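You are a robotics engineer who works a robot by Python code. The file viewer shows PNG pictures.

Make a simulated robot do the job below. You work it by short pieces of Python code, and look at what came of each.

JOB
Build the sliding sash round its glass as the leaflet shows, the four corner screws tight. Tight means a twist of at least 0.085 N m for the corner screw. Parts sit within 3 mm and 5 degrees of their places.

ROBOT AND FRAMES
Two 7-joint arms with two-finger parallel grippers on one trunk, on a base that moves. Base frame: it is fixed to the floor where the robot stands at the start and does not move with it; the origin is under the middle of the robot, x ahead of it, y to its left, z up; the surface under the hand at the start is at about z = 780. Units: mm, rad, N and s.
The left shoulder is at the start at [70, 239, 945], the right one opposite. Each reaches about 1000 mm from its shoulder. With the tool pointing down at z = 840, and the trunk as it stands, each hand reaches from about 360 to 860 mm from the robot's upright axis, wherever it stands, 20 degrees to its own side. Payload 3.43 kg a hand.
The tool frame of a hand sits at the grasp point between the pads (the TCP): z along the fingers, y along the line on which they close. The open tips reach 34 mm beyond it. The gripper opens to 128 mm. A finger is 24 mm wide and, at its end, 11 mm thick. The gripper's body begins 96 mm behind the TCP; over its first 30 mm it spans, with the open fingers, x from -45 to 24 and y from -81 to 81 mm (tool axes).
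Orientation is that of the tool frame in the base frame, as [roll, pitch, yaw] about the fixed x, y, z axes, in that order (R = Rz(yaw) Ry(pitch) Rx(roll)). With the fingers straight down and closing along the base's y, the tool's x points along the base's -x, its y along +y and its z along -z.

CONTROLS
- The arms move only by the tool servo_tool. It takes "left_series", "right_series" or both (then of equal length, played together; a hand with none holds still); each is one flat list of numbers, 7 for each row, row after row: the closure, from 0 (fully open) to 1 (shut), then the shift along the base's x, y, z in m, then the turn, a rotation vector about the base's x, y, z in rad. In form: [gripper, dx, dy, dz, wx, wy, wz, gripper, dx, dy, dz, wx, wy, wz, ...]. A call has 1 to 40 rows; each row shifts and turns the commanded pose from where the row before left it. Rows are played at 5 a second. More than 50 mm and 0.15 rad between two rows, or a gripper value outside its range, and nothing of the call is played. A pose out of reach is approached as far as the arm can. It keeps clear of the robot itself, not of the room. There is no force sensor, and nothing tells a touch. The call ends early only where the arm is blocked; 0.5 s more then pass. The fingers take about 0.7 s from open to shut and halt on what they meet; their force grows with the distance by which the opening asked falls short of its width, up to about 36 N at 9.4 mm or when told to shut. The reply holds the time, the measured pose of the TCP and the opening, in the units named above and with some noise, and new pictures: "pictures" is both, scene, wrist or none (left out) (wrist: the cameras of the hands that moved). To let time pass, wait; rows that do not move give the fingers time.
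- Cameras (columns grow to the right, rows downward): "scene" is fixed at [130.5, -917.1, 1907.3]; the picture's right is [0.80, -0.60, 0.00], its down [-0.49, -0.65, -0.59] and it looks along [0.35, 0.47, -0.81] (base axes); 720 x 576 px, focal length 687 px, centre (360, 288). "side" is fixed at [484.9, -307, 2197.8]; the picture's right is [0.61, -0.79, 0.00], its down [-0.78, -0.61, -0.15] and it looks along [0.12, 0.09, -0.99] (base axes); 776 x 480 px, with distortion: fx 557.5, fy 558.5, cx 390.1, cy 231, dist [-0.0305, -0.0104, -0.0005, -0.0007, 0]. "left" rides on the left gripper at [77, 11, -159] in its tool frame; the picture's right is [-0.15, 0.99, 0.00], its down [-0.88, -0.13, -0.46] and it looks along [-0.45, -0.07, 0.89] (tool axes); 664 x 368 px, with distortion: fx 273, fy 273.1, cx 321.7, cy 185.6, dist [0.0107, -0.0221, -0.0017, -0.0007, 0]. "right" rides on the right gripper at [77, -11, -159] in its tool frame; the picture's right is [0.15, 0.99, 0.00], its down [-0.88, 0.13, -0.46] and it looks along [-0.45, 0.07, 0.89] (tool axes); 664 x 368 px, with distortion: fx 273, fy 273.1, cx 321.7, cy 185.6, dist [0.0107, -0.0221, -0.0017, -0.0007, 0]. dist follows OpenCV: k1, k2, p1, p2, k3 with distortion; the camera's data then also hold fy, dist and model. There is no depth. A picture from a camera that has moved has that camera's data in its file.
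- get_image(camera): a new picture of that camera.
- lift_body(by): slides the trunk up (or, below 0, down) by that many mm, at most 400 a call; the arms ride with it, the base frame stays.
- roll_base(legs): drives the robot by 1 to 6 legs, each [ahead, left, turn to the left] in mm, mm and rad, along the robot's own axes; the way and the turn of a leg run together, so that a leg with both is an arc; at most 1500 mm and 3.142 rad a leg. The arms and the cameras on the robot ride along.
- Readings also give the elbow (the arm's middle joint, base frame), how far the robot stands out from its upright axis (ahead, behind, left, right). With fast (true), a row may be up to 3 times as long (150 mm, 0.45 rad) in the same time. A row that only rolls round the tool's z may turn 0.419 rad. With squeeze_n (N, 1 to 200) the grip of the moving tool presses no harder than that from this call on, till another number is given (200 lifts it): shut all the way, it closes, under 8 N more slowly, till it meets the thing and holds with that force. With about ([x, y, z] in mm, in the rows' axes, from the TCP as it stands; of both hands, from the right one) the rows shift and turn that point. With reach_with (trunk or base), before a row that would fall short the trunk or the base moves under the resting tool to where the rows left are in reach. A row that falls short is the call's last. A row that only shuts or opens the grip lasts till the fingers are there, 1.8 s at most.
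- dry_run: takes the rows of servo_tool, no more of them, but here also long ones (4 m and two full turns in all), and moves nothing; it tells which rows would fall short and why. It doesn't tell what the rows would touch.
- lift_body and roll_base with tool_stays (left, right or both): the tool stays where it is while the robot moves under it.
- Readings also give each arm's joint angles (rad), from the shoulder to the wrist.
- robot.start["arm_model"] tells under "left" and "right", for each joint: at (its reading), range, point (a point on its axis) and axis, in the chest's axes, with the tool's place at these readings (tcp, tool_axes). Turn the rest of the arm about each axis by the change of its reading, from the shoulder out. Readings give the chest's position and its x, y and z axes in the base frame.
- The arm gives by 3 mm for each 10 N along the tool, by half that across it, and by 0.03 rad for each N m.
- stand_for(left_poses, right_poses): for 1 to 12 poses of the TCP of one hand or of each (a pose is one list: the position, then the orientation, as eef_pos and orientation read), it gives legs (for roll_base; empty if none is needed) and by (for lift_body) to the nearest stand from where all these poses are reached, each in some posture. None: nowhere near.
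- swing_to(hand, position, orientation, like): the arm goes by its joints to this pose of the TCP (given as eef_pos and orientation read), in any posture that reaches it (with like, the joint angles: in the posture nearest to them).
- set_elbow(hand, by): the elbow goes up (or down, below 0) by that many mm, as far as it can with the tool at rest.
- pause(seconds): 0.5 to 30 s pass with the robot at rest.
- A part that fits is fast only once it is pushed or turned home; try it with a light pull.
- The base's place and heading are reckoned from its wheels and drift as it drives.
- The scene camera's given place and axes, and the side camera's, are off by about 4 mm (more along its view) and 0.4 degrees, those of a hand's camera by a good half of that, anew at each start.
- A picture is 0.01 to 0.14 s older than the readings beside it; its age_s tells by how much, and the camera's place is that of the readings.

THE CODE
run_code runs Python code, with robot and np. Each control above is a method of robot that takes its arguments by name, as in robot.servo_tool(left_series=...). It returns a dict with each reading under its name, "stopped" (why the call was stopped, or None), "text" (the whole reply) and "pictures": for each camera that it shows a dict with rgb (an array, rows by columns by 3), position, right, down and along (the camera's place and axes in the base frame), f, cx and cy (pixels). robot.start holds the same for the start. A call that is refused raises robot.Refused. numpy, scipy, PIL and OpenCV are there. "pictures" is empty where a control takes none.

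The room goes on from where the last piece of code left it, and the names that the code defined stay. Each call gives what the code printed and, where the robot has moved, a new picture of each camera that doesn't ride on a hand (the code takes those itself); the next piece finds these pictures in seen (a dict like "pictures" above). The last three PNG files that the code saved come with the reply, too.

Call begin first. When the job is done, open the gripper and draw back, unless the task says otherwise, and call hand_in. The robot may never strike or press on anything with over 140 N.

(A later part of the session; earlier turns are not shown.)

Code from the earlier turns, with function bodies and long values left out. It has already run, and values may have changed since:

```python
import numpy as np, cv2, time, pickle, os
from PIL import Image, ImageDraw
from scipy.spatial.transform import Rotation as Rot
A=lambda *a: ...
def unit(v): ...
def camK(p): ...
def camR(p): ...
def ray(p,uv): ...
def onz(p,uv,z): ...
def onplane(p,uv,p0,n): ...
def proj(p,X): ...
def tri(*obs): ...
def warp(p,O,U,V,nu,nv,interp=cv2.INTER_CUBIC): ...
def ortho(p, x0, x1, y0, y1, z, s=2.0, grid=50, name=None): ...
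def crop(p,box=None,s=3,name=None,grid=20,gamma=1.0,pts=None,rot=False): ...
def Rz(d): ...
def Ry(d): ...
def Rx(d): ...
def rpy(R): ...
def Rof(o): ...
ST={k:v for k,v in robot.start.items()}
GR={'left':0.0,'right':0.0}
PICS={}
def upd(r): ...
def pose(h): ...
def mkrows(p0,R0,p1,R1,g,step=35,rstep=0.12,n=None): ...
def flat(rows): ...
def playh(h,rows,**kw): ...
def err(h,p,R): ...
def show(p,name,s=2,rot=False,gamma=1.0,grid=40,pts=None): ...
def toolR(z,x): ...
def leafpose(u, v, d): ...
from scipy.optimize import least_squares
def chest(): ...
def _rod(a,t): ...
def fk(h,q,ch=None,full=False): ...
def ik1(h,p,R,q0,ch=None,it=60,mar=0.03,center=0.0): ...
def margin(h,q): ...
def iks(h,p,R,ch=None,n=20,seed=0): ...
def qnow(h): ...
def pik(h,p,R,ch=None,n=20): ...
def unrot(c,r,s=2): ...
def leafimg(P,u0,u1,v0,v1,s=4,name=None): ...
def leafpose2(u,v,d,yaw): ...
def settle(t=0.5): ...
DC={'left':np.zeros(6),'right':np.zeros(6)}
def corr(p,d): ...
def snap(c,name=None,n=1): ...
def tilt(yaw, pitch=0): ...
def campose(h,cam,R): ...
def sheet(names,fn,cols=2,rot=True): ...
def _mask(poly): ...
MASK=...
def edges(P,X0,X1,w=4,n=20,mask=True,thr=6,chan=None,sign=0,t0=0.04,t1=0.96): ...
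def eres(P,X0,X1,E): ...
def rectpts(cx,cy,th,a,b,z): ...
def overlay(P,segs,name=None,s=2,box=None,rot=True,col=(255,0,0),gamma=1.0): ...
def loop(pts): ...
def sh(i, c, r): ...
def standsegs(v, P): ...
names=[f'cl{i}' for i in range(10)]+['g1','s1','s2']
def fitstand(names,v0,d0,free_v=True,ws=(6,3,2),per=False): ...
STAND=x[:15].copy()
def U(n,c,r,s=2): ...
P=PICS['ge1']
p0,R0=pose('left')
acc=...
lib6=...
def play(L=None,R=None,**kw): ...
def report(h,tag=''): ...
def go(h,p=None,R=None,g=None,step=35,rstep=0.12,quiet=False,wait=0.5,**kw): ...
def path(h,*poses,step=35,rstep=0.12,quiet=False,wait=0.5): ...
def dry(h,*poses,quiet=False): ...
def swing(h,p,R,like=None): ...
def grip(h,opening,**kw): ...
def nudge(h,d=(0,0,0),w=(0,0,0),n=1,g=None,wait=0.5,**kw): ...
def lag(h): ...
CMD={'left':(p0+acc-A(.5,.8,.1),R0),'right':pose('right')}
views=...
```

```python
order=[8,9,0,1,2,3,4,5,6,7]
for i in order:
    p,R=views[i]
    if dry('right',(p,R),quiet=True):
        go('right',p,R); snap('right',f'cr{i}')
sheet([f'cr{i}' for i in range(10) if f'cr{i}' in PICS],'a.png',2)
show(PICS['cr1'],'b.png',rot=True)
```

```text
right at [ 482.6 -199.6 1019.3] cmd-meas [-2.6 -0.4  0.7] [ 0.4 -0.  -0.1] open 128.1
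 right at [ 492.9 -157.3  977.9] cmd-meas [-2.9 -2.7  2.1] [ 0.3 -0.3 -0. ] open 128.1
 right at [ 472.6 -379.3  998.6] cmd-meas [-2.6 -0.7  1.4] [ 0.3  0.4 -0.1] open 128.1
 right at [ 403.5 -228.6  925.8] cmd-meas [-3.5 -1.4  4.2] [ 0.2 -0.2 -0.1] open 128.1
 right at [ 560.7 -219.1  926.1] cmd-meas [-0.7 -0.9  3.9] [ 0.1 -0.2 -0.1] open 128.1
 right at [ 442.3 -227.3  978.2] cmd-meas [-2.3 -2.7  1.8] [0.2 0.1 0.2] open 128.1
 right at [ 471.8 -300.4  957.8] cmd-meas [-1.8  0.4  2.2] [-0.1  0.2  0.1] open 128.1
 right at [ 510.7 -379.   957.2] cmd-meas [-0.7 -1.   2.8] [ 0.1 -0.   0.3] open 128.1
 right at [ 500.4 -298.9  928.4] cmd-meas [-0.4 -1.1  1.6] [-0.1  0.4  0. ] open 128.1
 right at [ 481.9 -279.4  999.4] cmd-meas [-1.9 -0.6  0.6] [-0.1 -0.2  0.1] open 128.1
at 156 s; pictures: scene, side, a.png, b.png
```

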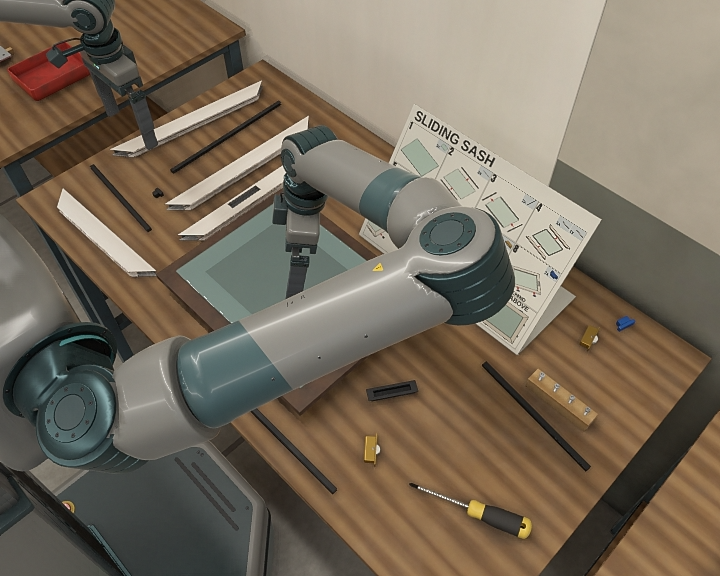

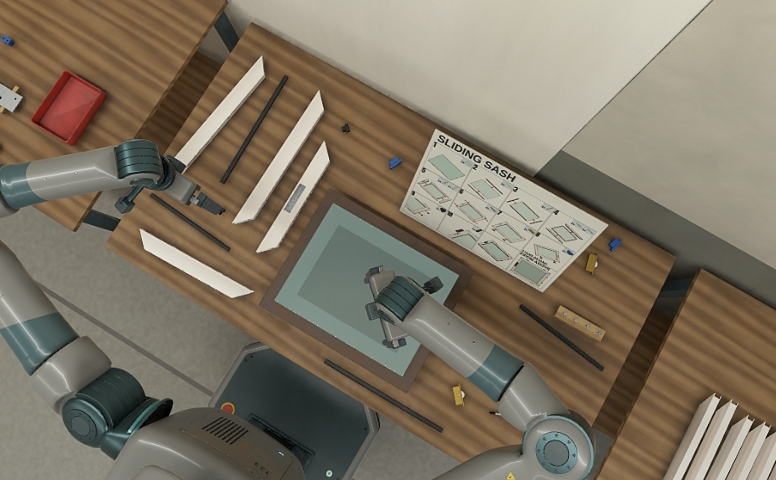

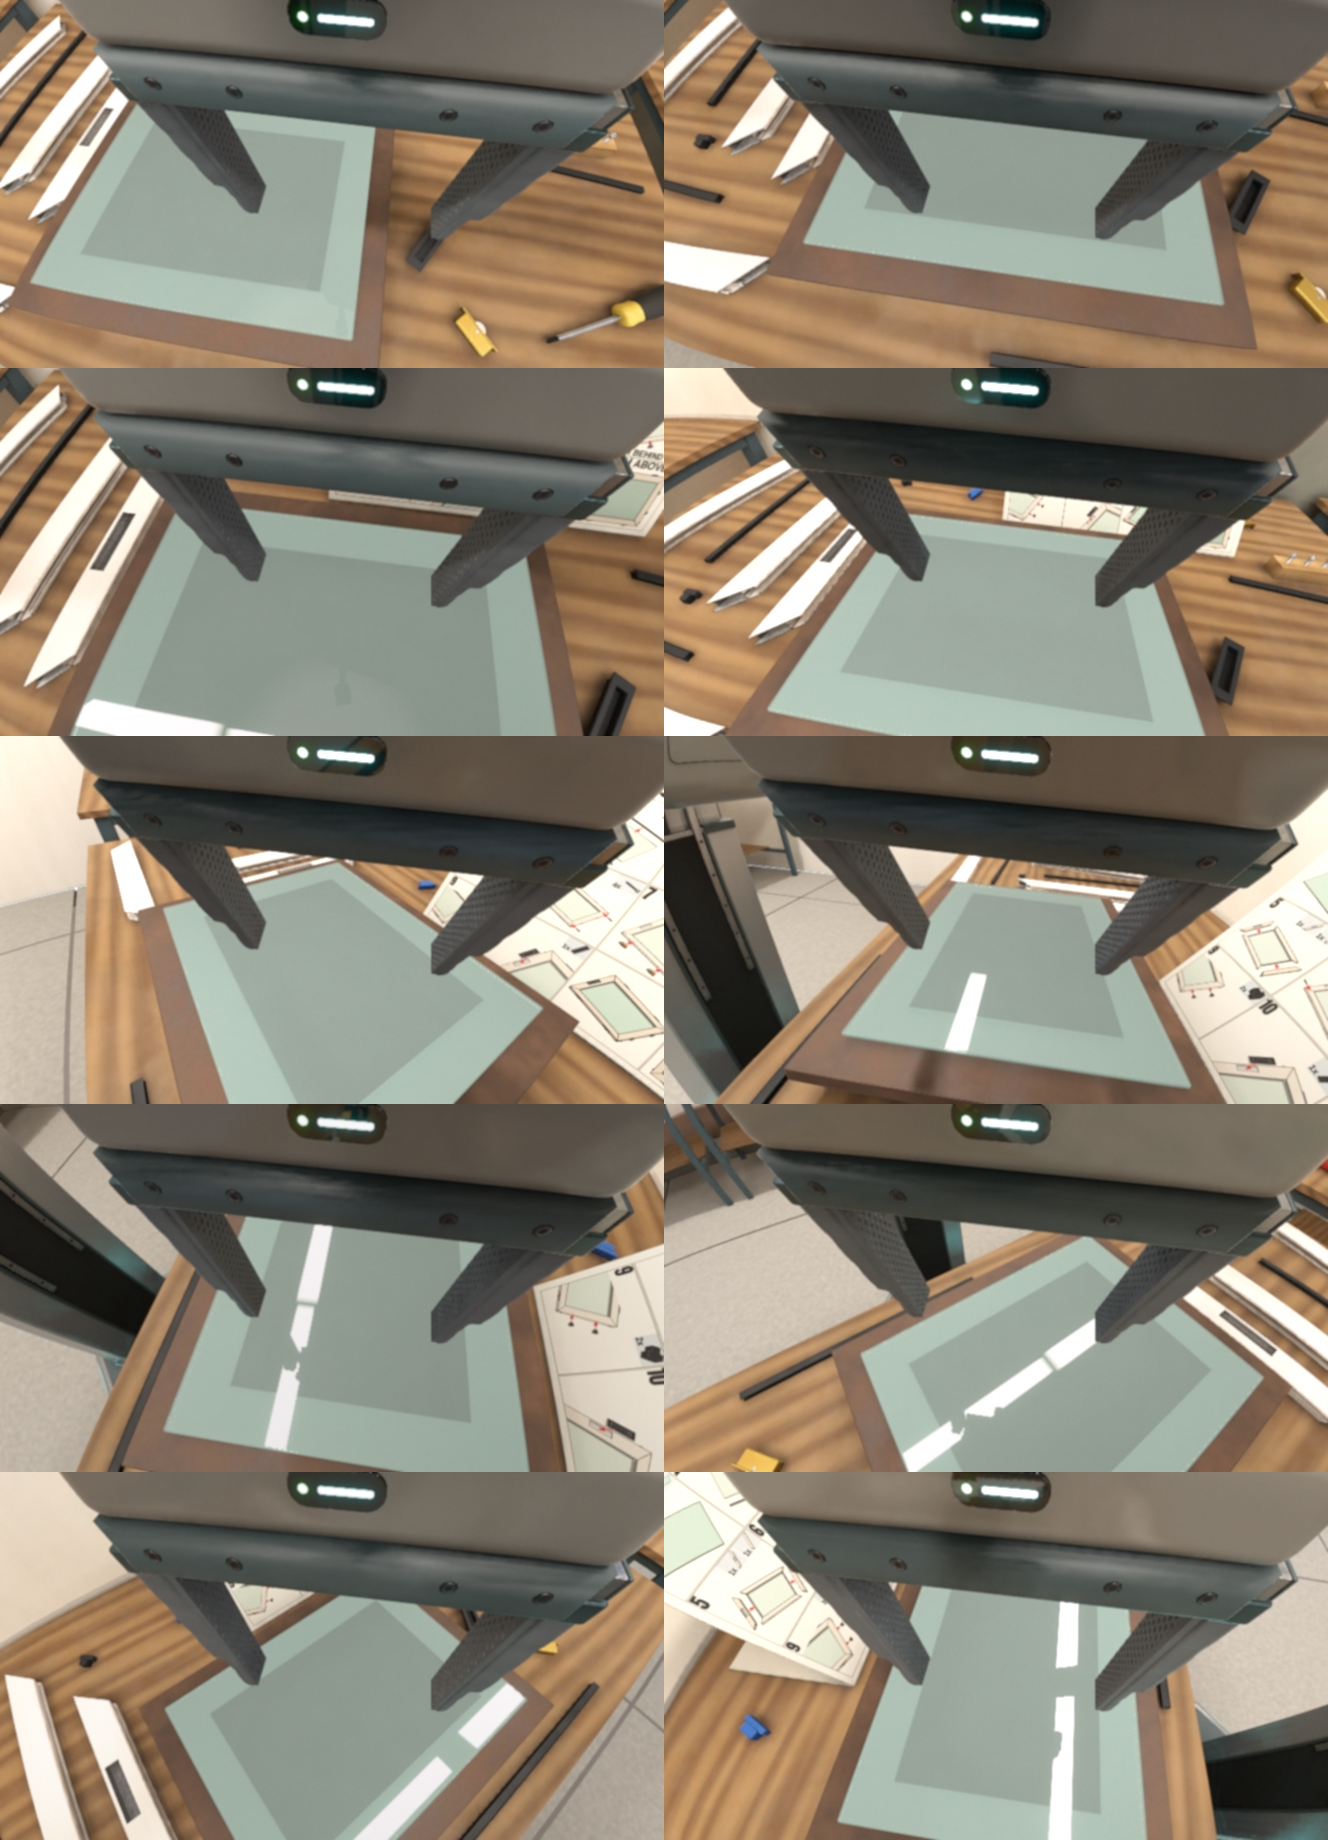

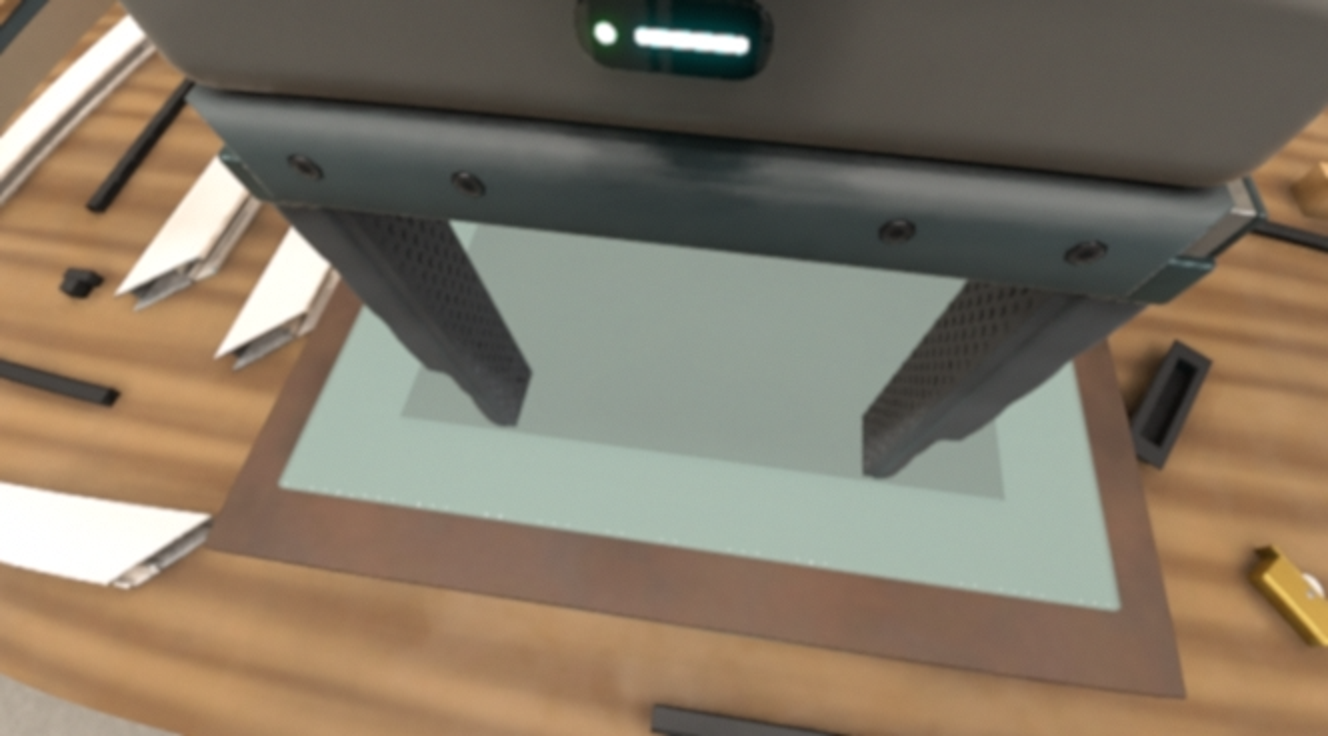

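```python
MASK['right']=_mask([(120,0),(1328,0),(1328,110),(1265,215),(1220,270),(1160,305),(965,445),(885,482),(858,475),(858,412),(965,285),(458,225),(535,372),(520,432),(490,425),(420,370),(265,205),(215,160),(185,95)])
namesR=[f'cr{i}' for i in range(10)]
xr=fitstand(namesR,STAND,np.zeros(6),per=True); print(xr[:7],xr[7:15],xr[15:18],np.degrees(xr[18:]))
print(STAND)
CMD['right']=(CMD['right'][0]-A(-1.9,-1.0,2.0),CMD['right'][1])
def T2W(P,pts,h=None):
    p,R=P['tcps'][h] if h else P['tcp']; return p+np.array(pts,float)@R.T
def fingersegs(P,o=128,h=None):
    segs=[]
    for s in (-1,1):
        q=T2W(P,[(12,s*o/2,-30),(12,s*o/2,34),(-12,s*o/2,34),(-12,s*o/2,-30)],h); segs+=loop(q)[:3]
    return segs
P=corr(PICS['cr2'],xr[15:]); overlay(P,fingersegs(P),'a.png',5,(200,110,460,220),gamma=0.7)
P=PICS['cl7']; overlay(P,fingersegs(P),'b.png',5,(200,110,460,220),gamma=0.7)
```

```text
6 1650 rms 2.04 med 0.38
3 1658 rms 0.7 med 0.29
2 1676 rms 0.57 med 0.28
cr0 [('g1', 0.6), ('g2', 0.0), ('g3', 0.0), ('b1', 0.2), ('b2', -0.3), ('b3', -0.0), ('p0', -0.0), ('p3', -0.0)]
cr1 [('g1', 0.2), ('g2', -0.1), ('g3', 0.7), ('b1', 0.0), ('b3', 0.8), ('p1', 0.2), ('p3', 0.6)]
cr2 [('g0', 1.1), ('g1', -0.2), ('g3', -0.1), ('b0', 0.8), ('b1', -0.5), ('b3', -0.2), ('p0', 1.0), ('p1', 0.0), ('p3', -0.1)]
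cr3 [('g0', 0.3), ('g1', 0.1), ('g2', -0.3), ('g3', -0.1), ('b0', -0.1), ('b1', -0.3), ('b3', -0.0), ('p0', -0.0), ('p1', 0.0), ('p3', -0.1)]
cr4 [('g0', -0.1), ('g1', 1.4), ('g2', 0.6), ('g3', -0.3), ('b0', -0.1), ('b1', 0.5), ('b2', 0.3), ('b3', -0.3), ('p0', -0.3), ('p3', -0.5)]
cr5 [('g0', 0.4), ('g1', -0.4), ('g2', -0.0), ('g3', 0.4), ('b0', 0.8), ('b2', 1.4), ('b3', 0.3), ('p0', 0.4), ('p2', -0.1), ('p3', 0.4)]
cr6 [('g0', -1.8), ('g1', -0.3), ('g2', 1.8), ('b0', 0.8), ('b2', 1.6), ('p0', -1.6), ('p2', 1.7)]
cr7 [('g0', -0.0), ('g1', 0.2), ('g2', -0.4), ('g3', -0.1), ('b0', -0.3), ('b1', 0.1), ('b2', -0.2), ('b3', -0.0), ('p0', 0.4), ('p1', 0.2), ('p2', -0.3), ('p3', -0.1)]
cr8 [('g0', -0.2), ('g1', -0.2), ('g2', 0.2), ('g3', 0.3), ('b0', -0.5), ('b1', -0.2), ('b2', -0.0), ('b3', 0.1), ('p0', -0.4), ('p1', -0.2), ('p2', 0.6), ('p3', 0.4)]
cr9 [('g0', -0.3), ('g2', -1.1), ('g3', -0.5), ('b0', -0.5), ('b2', -0.9), ('p0', -0.1), ('p2', -0.5), ('p3', -0.1)]
[ 502.529 -217.508    7.767  139.067  179.125  852.735  849.704] [ 502.609 -217.62     7.787  168.823  208.868  841.133   99.146  139.125] [ 3.027  3.556 -3.551] [-0.182 -0.051  0.134]
[ 501.439 -217.146    7.642  139.155  179.039  849.309  846.731  501.452 -217.175    7.536  168.709  208.615  838.227   99.126  139.089]
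at 156 s; pictures: a.png, b.png
```

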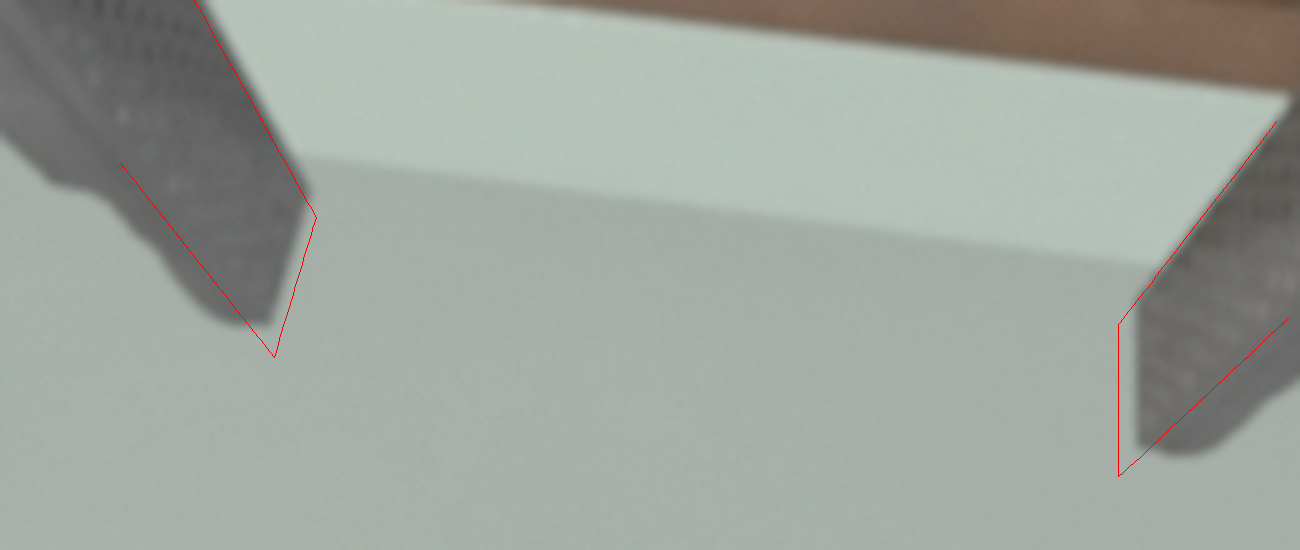

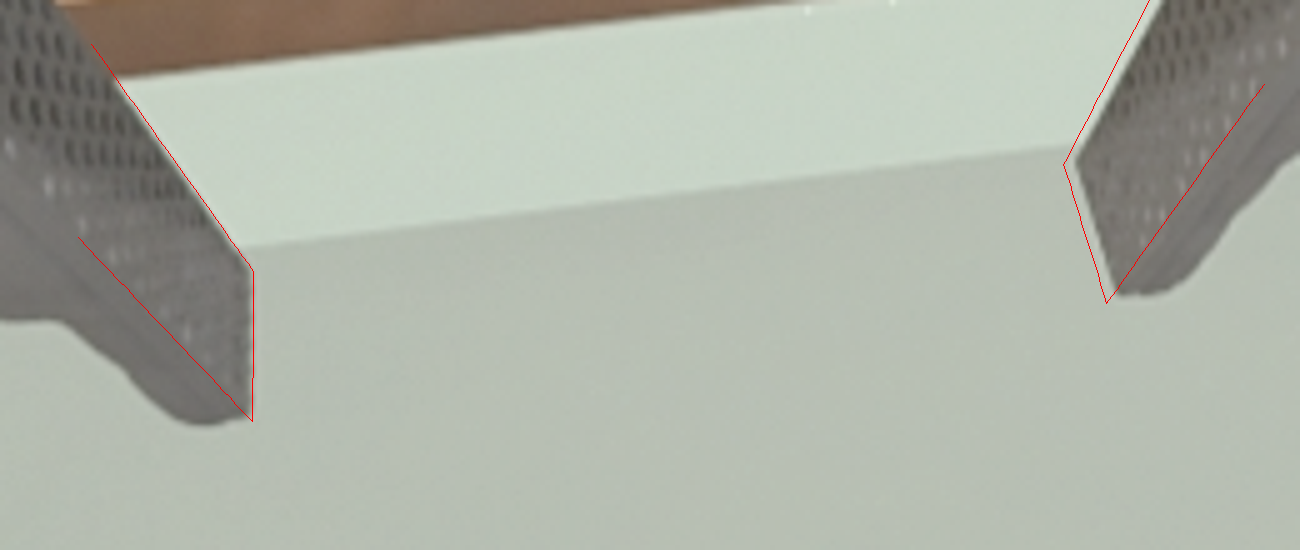

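```python
def touch(h,d,maxd=15,step=0.7,thr=1.8,verbose=True):
    # step along unit d until the tool stays behind its command
    d=unit(d); l0=[]; log=[]
    for i in range(int(maxd/step)):
        nudge(h,d*step,wait=0.5); l=lag(h)@d; log.append((round(float(pose(h)[0]@d),1),round(float(l),1)))
        base=np.median([x[1] for x in log[:4]])
        if i>=2 and l-base>thr: break
    else: print('no touch')
    if verbose: print(log)
    return pose(h)[0]
go('right',A(500,-260,930),tilt(7.5))
for o in (100,70,40,15):
    grip('right',o); P=snap('right',f'fr{o}'); P['open']=ST['right_opening']
grip('right',0); snap('right','fr0')
go('right',A(500,-260,852+34+5),step=15)
pt=touch('right',(0,0,-1))
print('tip z',pt[2]-34)
go('right',A(500,-260,930))
sheet(['fr100','fr70','fr40','fr0'],'a.png')
```

```text
right at [ 501.4 -258.8  931.9] cmd-meas [-1.4 -1.2 -1.9] [ 0.3 -0.1 -0.1] open 128.1
right opening 100.2
right opening 70.3
right opening 40.2
right opening 15.1
right opening 0.2
 right at [ 500.3 -259.4  891.5] cmd-meas [-0.3 -0.6 -0.5] [ 0.2 -0.  -0.2] open 0.2
[(-891.0, 0.7), (-890.8, 1.2), (-890.9, 2.0), (-890.0, 1.8), (-889.5, 2.0), (-888.9, 2.1), (-886.4, 0.3), (-886.0, 0.6), (-884.7, 0.0), (-884.7, 0.7), (-885.2, 1.9), (-885.2, 2.6), (-885.2, 3.3)]
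tip z 851.2
 right at [ 499.9 -260.4  930.8] cmd-meas [ 0.1  0.4 -0.8] [ 0.1  0.1 -0.2] open 0.2
at 181 s; pictures: scene, side, a.png
```

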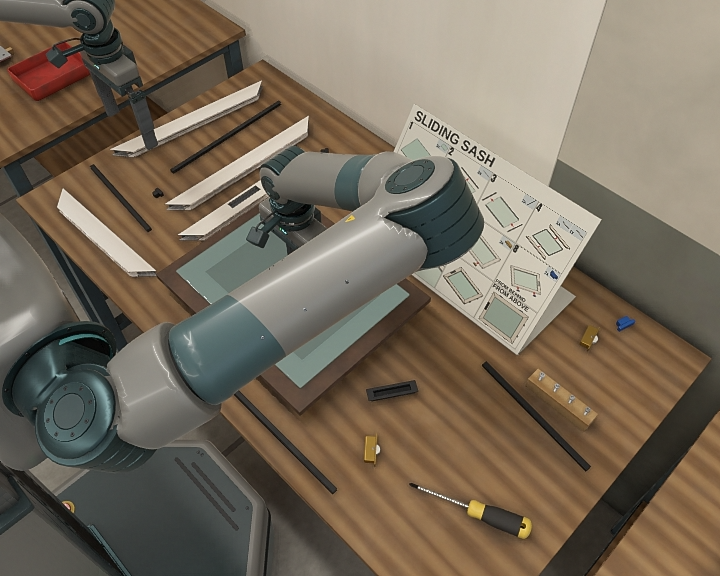

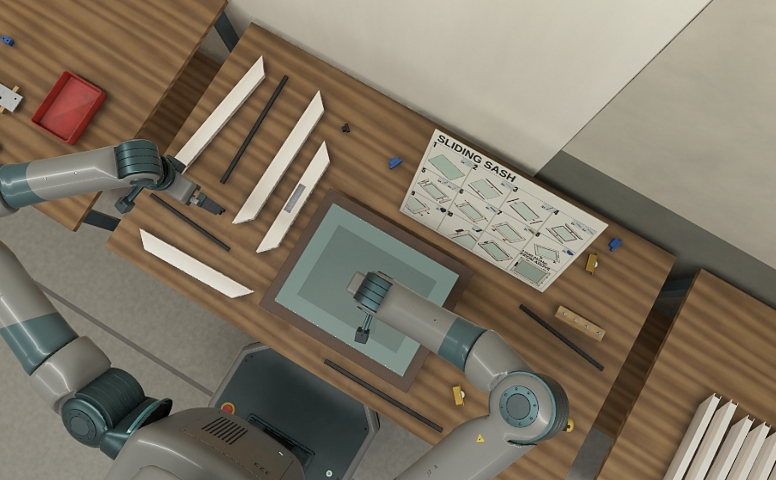

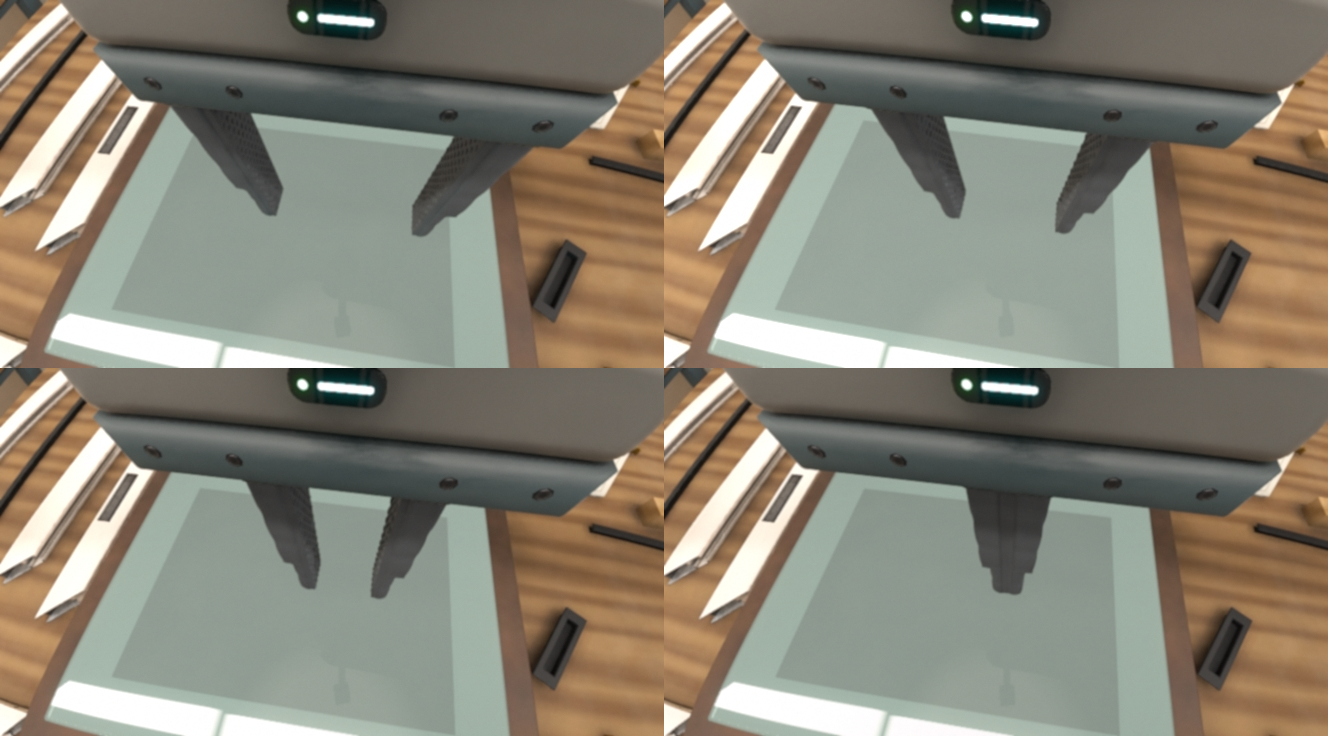

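```python
go('right',A(430,-600,980),tilt(7.5))
go('left',A(500,-180,930),tilt(7.5))
P=snap('left','fl128'); P['open']=ST['left_opening']
for o in (100,70,40,15):
    grip('left',o); P=snap('left',f'fl{o}'); P['open']=ST['left_opening']
grip('left',0); snap('left','fl0')
go('left',A(500,-180,852+34+4),step=15)
pt=touch('left',(0,0,-1),thr=2.0)
print('tip z',pt[2]-34); snap('left','fltouch')
go('left',A(500,-180,930)); grip('left',128)
crop(PICS['fl40'],(270,110,390,200),8,'a.png',rot=True,gamma=0.7)
crop(PICS['fltouch'],(270,100,390,190),8,'b.png',rot=True,gamma=0.7)
```

```text
right at [ 429.2 -599.5  981.8] cmd-meas [ 0.8 -0.5 -1.8] [ 0.   0.1 -0. ] open 0.2
 left at [ 500.  -181.4  930.5] cmd-meas [ 0.   1.4 -0.5] [0.  0.1 0.2] open 127.8
left opening 99.9
left opening 69.9
left opening 40.0
left opening 14.9
left opening 0.1
 left at [ 500.5 -181.   891.2] cmd-meas [-0.5  1.  -1.2] [0.1 0.1 0.3] open 0.1
[(-890.0, 0.7), (-888.7, 0.1), (-887.4, -0.5), (-887.8, 0.6), (-887.4, 0.9), (-887.4, 1.6), (-884.8, -0.3), (-884.8, 0.4), (-884.8, 1.1), (-884.8, 1.8), (-884.8, 2.5)]
tip z 850.8
 left at [ 500.  -179.3  931. ] cmd-meas [ 0.  -0.7 -1. ] [0.1 0.1 0.4] open 0.1
left opening 127.5
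at 208 s; pictures: scene, side, a.png, b.png
```

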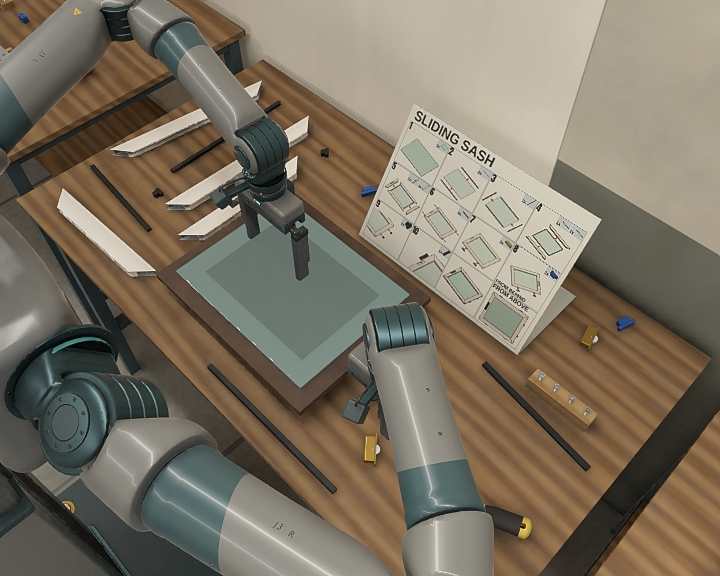

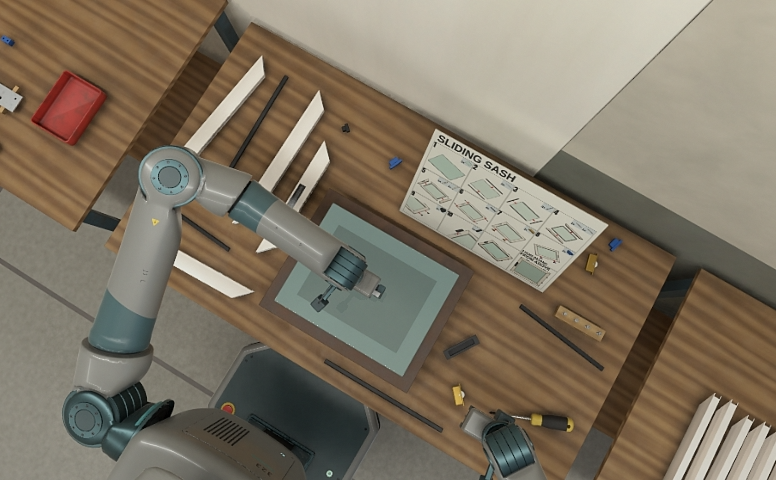

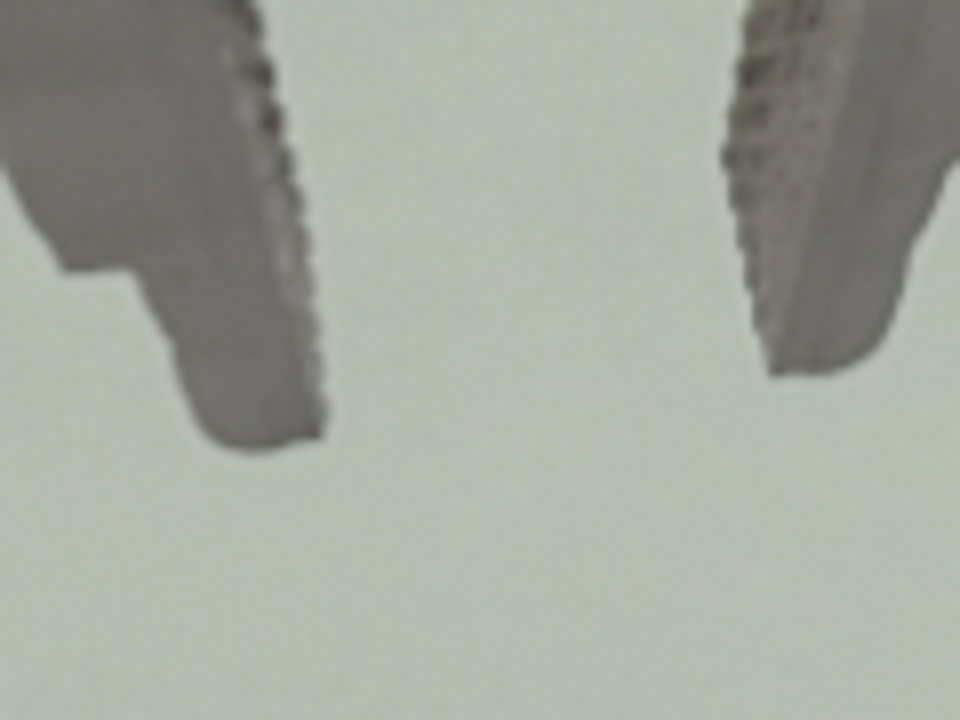

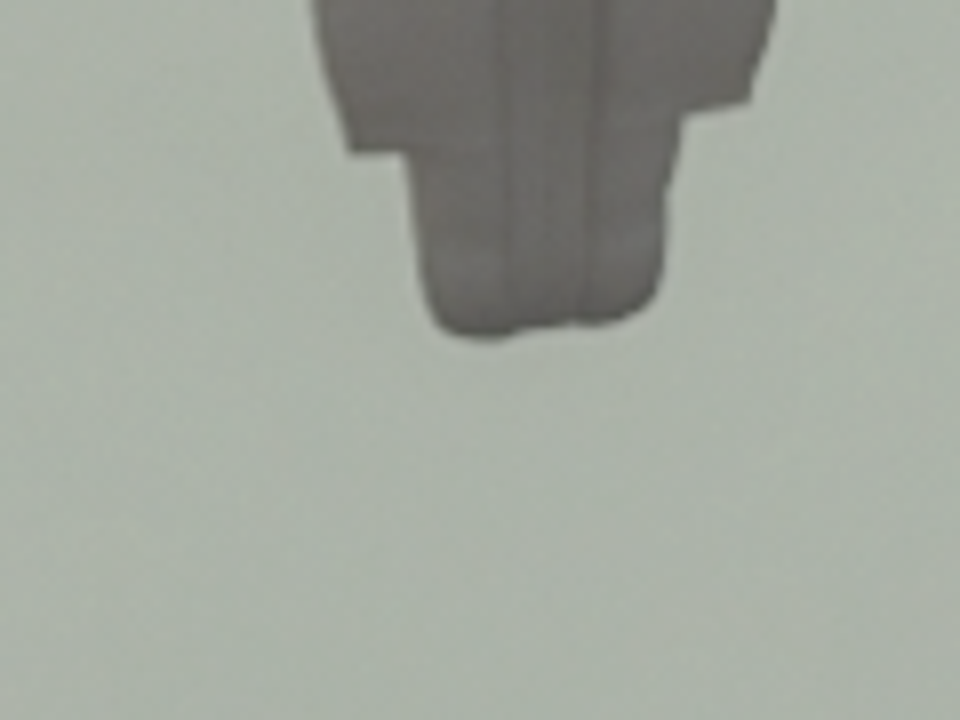

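```python
def fitstand2(names,v0,d0,ws=(3,2)):
    x=np.r_[v0,d0]
    for w in ws:
        obs=[]
        for n in names:
            P=corr(PICS[n],x[15:21])
            for k,i,X0,X1 in standsegs(x[:15],P):
                E=edges(P,X0,X1,w=w,n=30,thr=4)
                if len(E): obs.append((n,k,i,E))
        def res(x):
            out=[];C={}
            for n,k,i,E in obs:
                if n not in C:
                    P=corr(PICS[n],x[15:21]); C[n]=(P,{(k_,i_):(a,b) for k_,i_,a,b in standsegs(x[:15],P)})
                P,S=C[n]
                out.append(eres(P,*S[(k,i)],E) if (k,i) in S else np.zeros(len(E)))
            return np.concatenate(out+[x[15:18]/1,x[18:21]/0.002,[(x[5]-851)*100]])
        s=least_squares(res,x,loss='soft_l1',f_scale=0.4,x_scale=np.r_[np.ones(18),np.ones(3)*0.003]); x=s.x
    r=res(x); print(len(r),'rms',np.sqrt(np.mean(r**2)).round(2),'med',np.median(np.abs(r)).round(2)); print(x[:15],x[15:18],np.degrees(x[18:]))
    return x
xl=fitstand2(names+['fl128'],STAND,DC['left']); xr2=fitstand2(namesR,xr[:15],xr[15:])
DC['left']=xl[15:]; DC['right']=xr2[15:]; STAND=(xl[:15]+xr2[:15])/2
for n in PICS: PICS[n]=corr(PICS[n],DC[PICS[n]['cam']])
grip('right',128)
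go('right',A(440,-570,900),tilt(7.5)); P=snap('right','r1',2); show(P,'a.png',rot=True)
go('right',A(740,-680,900),tilt(7.5)); P=snap('right','r2',2); show(P,'b.png',rot=True)
```

```text
2166 rms 0.67 med 0.44
[ 501.352 -217.089    7.653  138.786  178.601  850.999  847.984  501.496 -217.278    7.544  168.547  208.396  839.421   98.956  138.816] [-1.054 -3.512 -0.912] [-0.4   -0.028 -0.035]
1663 rms 0.59 med 0.3
[ 502.59  -217.338    7.745  139.387  179.556  851.001  848.418  502.565 -217.512    7.766  168.94   208.981  839.892   99.256  139.272] [ 3.242  2.947 -2.696] [-0.154 -0.07   0.153]
right opening 127.9
 right at [ 439.7 -569.4  901. ] cmd-meas [ 0.3 -0.6 -1. ] [-0.1 -0.1 -0.1] open 127.9
 right at [ 740.9 -679.9  899.6] cmd-meas [-0.9 -0.1  0.4] [-0.1 -0.2 -0.2] open 127.9
at 215 s; pictures: scene, side, a.png, b.png
```

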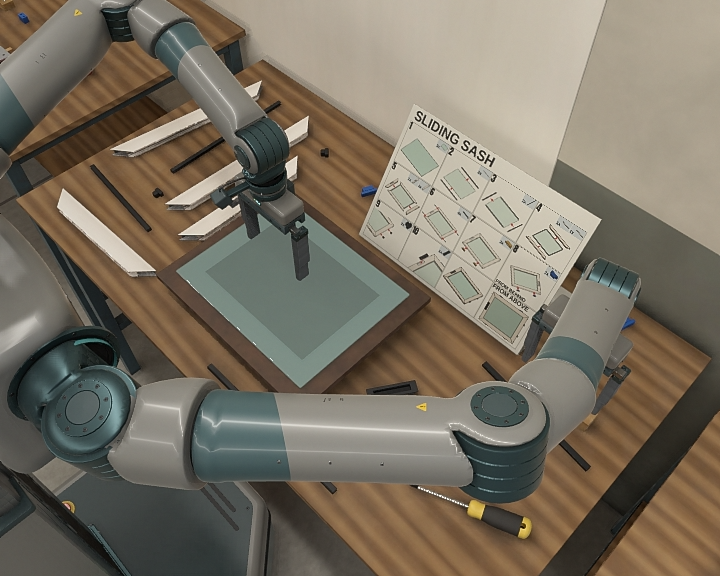

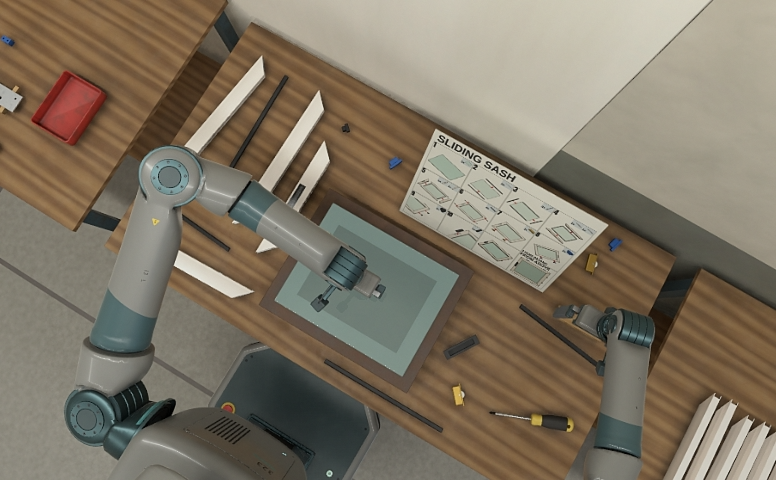

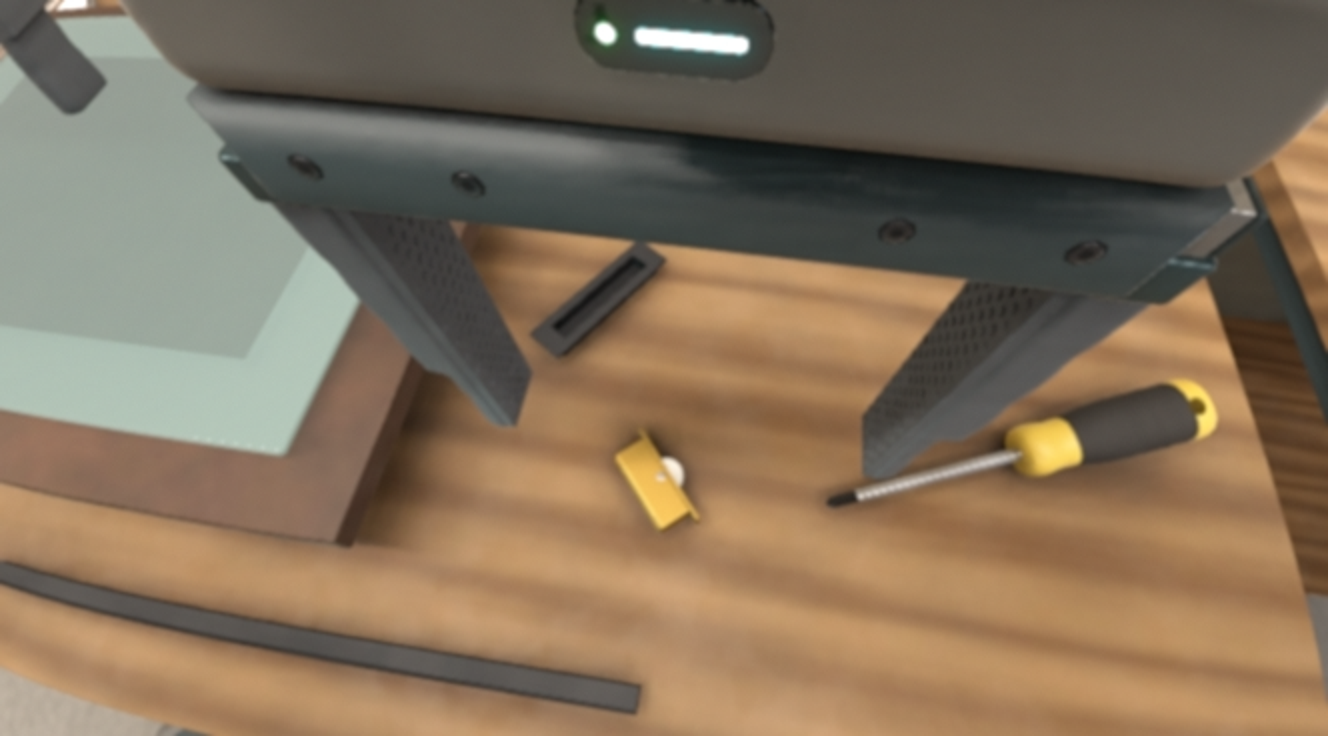

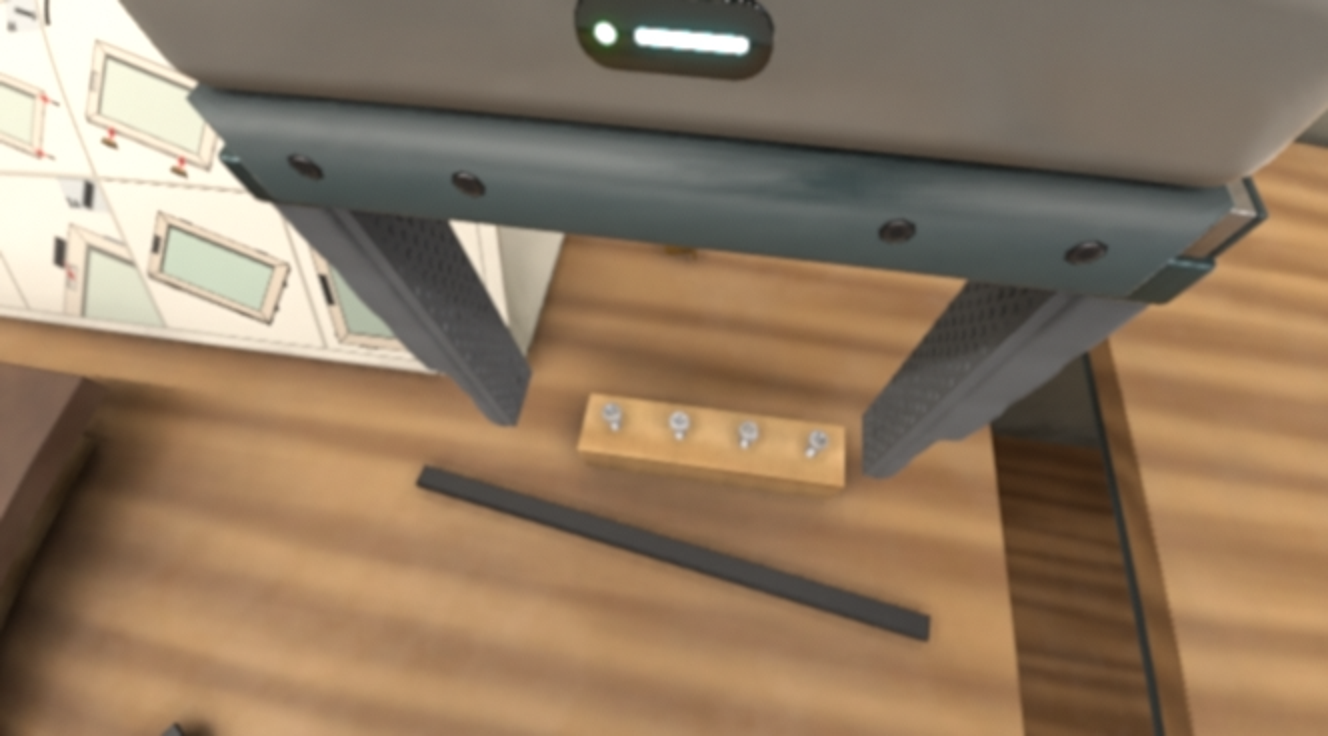

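```python
import datetime; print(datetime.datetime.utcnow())
go('right',A(640,-700,960),tilt(7.5))
go('right',A(312,-410,930),tilt(97.5)); P=snap('right','r3',2); show(P,'a.png',rot=True)
for n in ('r1','cl6','cl4','r3'):
    I=ortho(PICS[n],260,370,-600,-220,784,s=3,grid=20); I.save(f't_{n}.png')
Image.fromarray(np.vstack([np.array(Image.open(f't_{n}.png')) for n in ('r1','cl6','cl4','r3')])).save('b.png')
```

```text
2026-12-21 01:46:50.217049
 right at [ 640.3 -698.9  959.8] cmd-meas [-0.3 -1.1  0.2] [-0.1 -0.2 -0. ] open 127.9
['right hand out of reach, approached as far as the arm can: row 10 (row 10: joint 4 at its end (1 is at the shoulder); short by 11.0 mm and 0.035 rad)']
Traceback (most recent call last):
  File "code28", line 4, in <module>
    go('right',A(312,-410,930),tilt(97.5)); P=snap('right','r3',2); show(P,'a.png',rot=True)
    ~~^^^^^^^^^^^^^^^^^^^^^^^^^^^^^^^^^^^^
RuntimeError: move fell short or was stopped
at 220 s; pictures: scene, side
```

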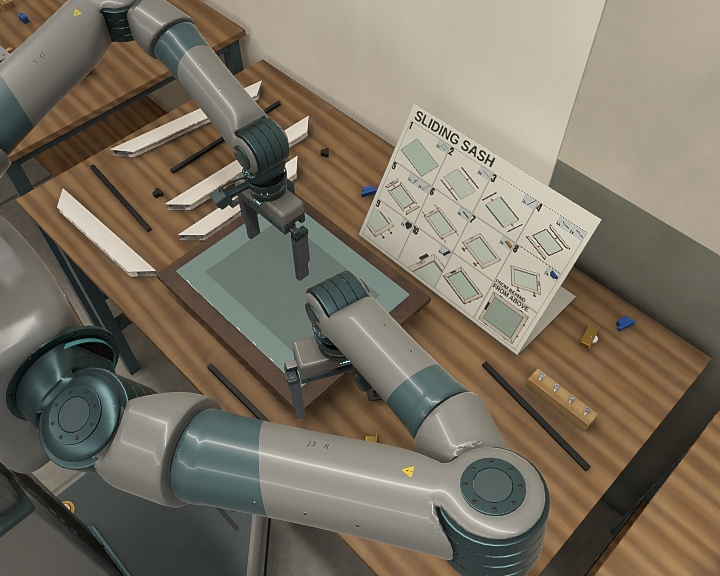

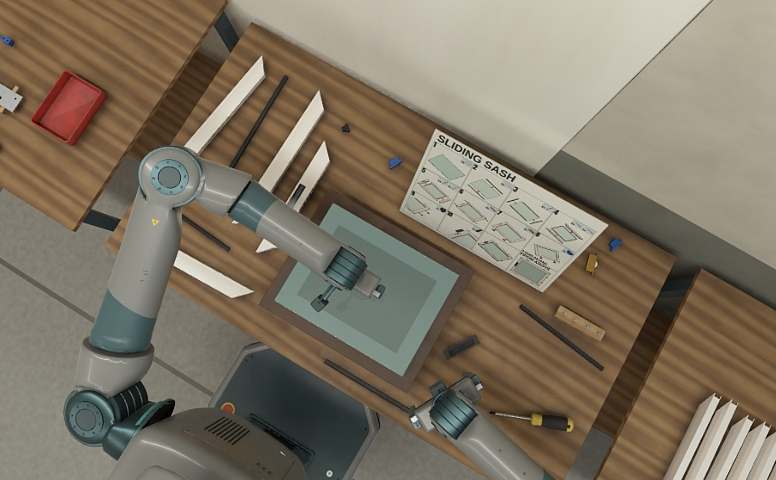

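```python
def resync(h=None):
    settle()
    for k in ([h] if h else GR): CMD[k]=pose(k)
r=upd(robot.lift_body(by=130,tool_stays='both')); resync(); print(r['text'])
go('right',A(312,-410,930),tilt(97.5)); P=snap('right','r3',2); show(P,'a.png',rot=True)
for n in ('r1','cl6','cl4','r3'):
    I=ortho(PICS[n],260,370,-600,-220,784,s=3,grid=20); I.save(f't_{n}.png')
Image.fromarray(np.vstack([np.array(Image.open(f't_{n}.png')) for n in ('r1','cl6','cl4','r3')])).save('b.png')
```

```text
t: 222.8
left_eef_pos: [499.5, -180.3, 930.2]
left_orientation: [-3.14, 0.002, -3.015]
left_opening: 127.5
left_joint angles: [1.614, 0.23, -2.063, 1.881, 1.45, -1.096, 1.672]
left_elbow: [454.2, 119.5, 1324.3]
right_eef_pos: [414.5, -498.9, 939.8]
right_orientation: [3.137, -0.006, -1.927]
right_opening: 127.9
right_joint angles: [1.644, 1.047, -2.204, 2.423, 1.145, -1.182, 0.361]
right_elbow: [382.3, -803.6, 1320.3]
trunk travel left (down, up): [-800.0, 140.0]
robot x, y, heading: [4.4, -248.1, 0.128]
stands out: [576.0, 299.0, 380.0, 678.0]
chest position: [9.0, -252.0, 1319.2]
chest axes: [[0.992, 0.126, -0.0037], [-0.126, 0.992, 0.0013], [0.0039, -0.0009, 1.0]]
['right hand out of reach, approached as far as the arm can: row 2 (row 2: joint 4 at its end (1 is at the shoulder); short by 5.0 mm and 0.017 rad)']
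Traceback (most recent call last):
  File "code29", line 6, in <module>
    go('right',A(312,-410,930),tilt(97.5)); P=snap('right','r3',2); show(P,'a.png',rot=True)
    ~~^^^^^^^^^^^^^^^^^^^^^^^^^^^^^^^^^^^^
RuntimeError: move fell short or was stopped
at 225 s; pictures: scene, side
```

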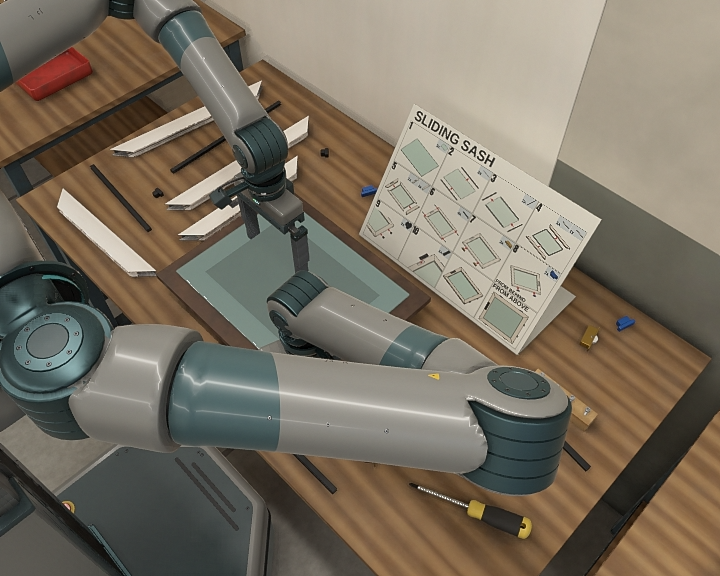

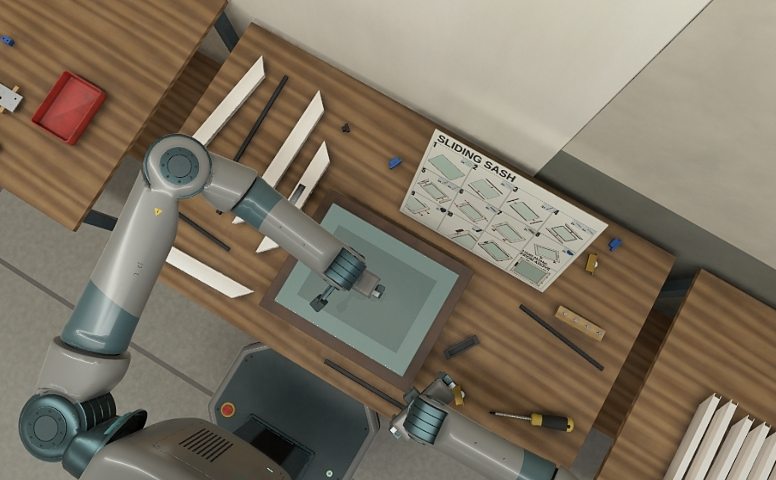

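```python
r=upd(robot.roll_base(legs=[[-60,0,0]],tool_stays='both')); resync(); print(ST['robot x, y, heading'],pose('left')[0],pose('right')[0])
def regstand(Ps,v=None,ws=(5,2.5),kinds='gbp'):
    v0=np.array(STAND if v is None else v); 
    def mk(x):
        v=v0.copy(); v[[0,7]]+=x[0]; v[[1,8]]+=x[1]; v[[2,9]]+=x[2]; v[[5,6,12]]+=x[3]; return v
    x=np.zeros(4)
    for w in ws:
        obs=[(P,k,i,edges(P,X0,X1,w=w,n=30,thr=4)) for P in Ps for k,i,X0,X1 in standsegs(mk(x),P) if k in kinds]
        def res(x):
            out=[]
            for P,k,i,E in obs:
                S={(k_,i_):(a,b) for k_,i_,a,b in standsegs(mk(x),P)}
                if len(E): out.append(eres(P,*S[(k,i)],E) if (k,i) in S else np.zeros(len(E)))
            return np.concatenate(out)
        x=least_squares(res,x,loss='soft_l1',f_scale=0.3).x
    r=res(x); print('shift',x.round(2),'n',len(r),'med',np.median(np.abs(r)).round(2)); return mk(x)
go('left',A(470,-200,960),tilt(7.5)); P=snap('left','t1'); v=regstand([P])
go('left',A(450,60,1000),tilt(7.5))
grip('right',36)
go('right',A(312,-410,900),tilt(97.5)); P=snap('right','r3',2); show(P,'a.png',rot=True)
for n in ('r1','cl6','cl4','r3'):
    I=ortho(PICS[n],260,370,-600,-220,784,s=3,grid=20); I.save(f't_{n}.png')
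Image.fromarray(np.vstack([np.array(Image.open(f't_{n}.png')) for n in ('r1','cl6','cl4','r3')])).save('b.png')
```

```text
[-55.7, -256.5, 0.127] [ 501.6 -180.5  930.6] [ 379.4 -468.8  935.7]
 left at [ 470.3 -200.7  960.4] cmd-meas [-0.3  0.7 -0.4] [0.  0.  0.2] open 127.5
shift [-0.69  1.2  -0.   -1.65] n 152 med 0.15
 left at [450.1  60.  998.3] cmd-meas [-0.1  0.   1.7] [0.1 0.  0.2] open 127.5
right opening 36.1
 right at [ 311.  -409.1  900.1] cmd-meas [ 1.  -0.9 -0.1] [ 0.  -0.1  0. ] open 36.1
at 235 s; pictures: scene, side, t_cl4.png, t_r3.png, b.png
```

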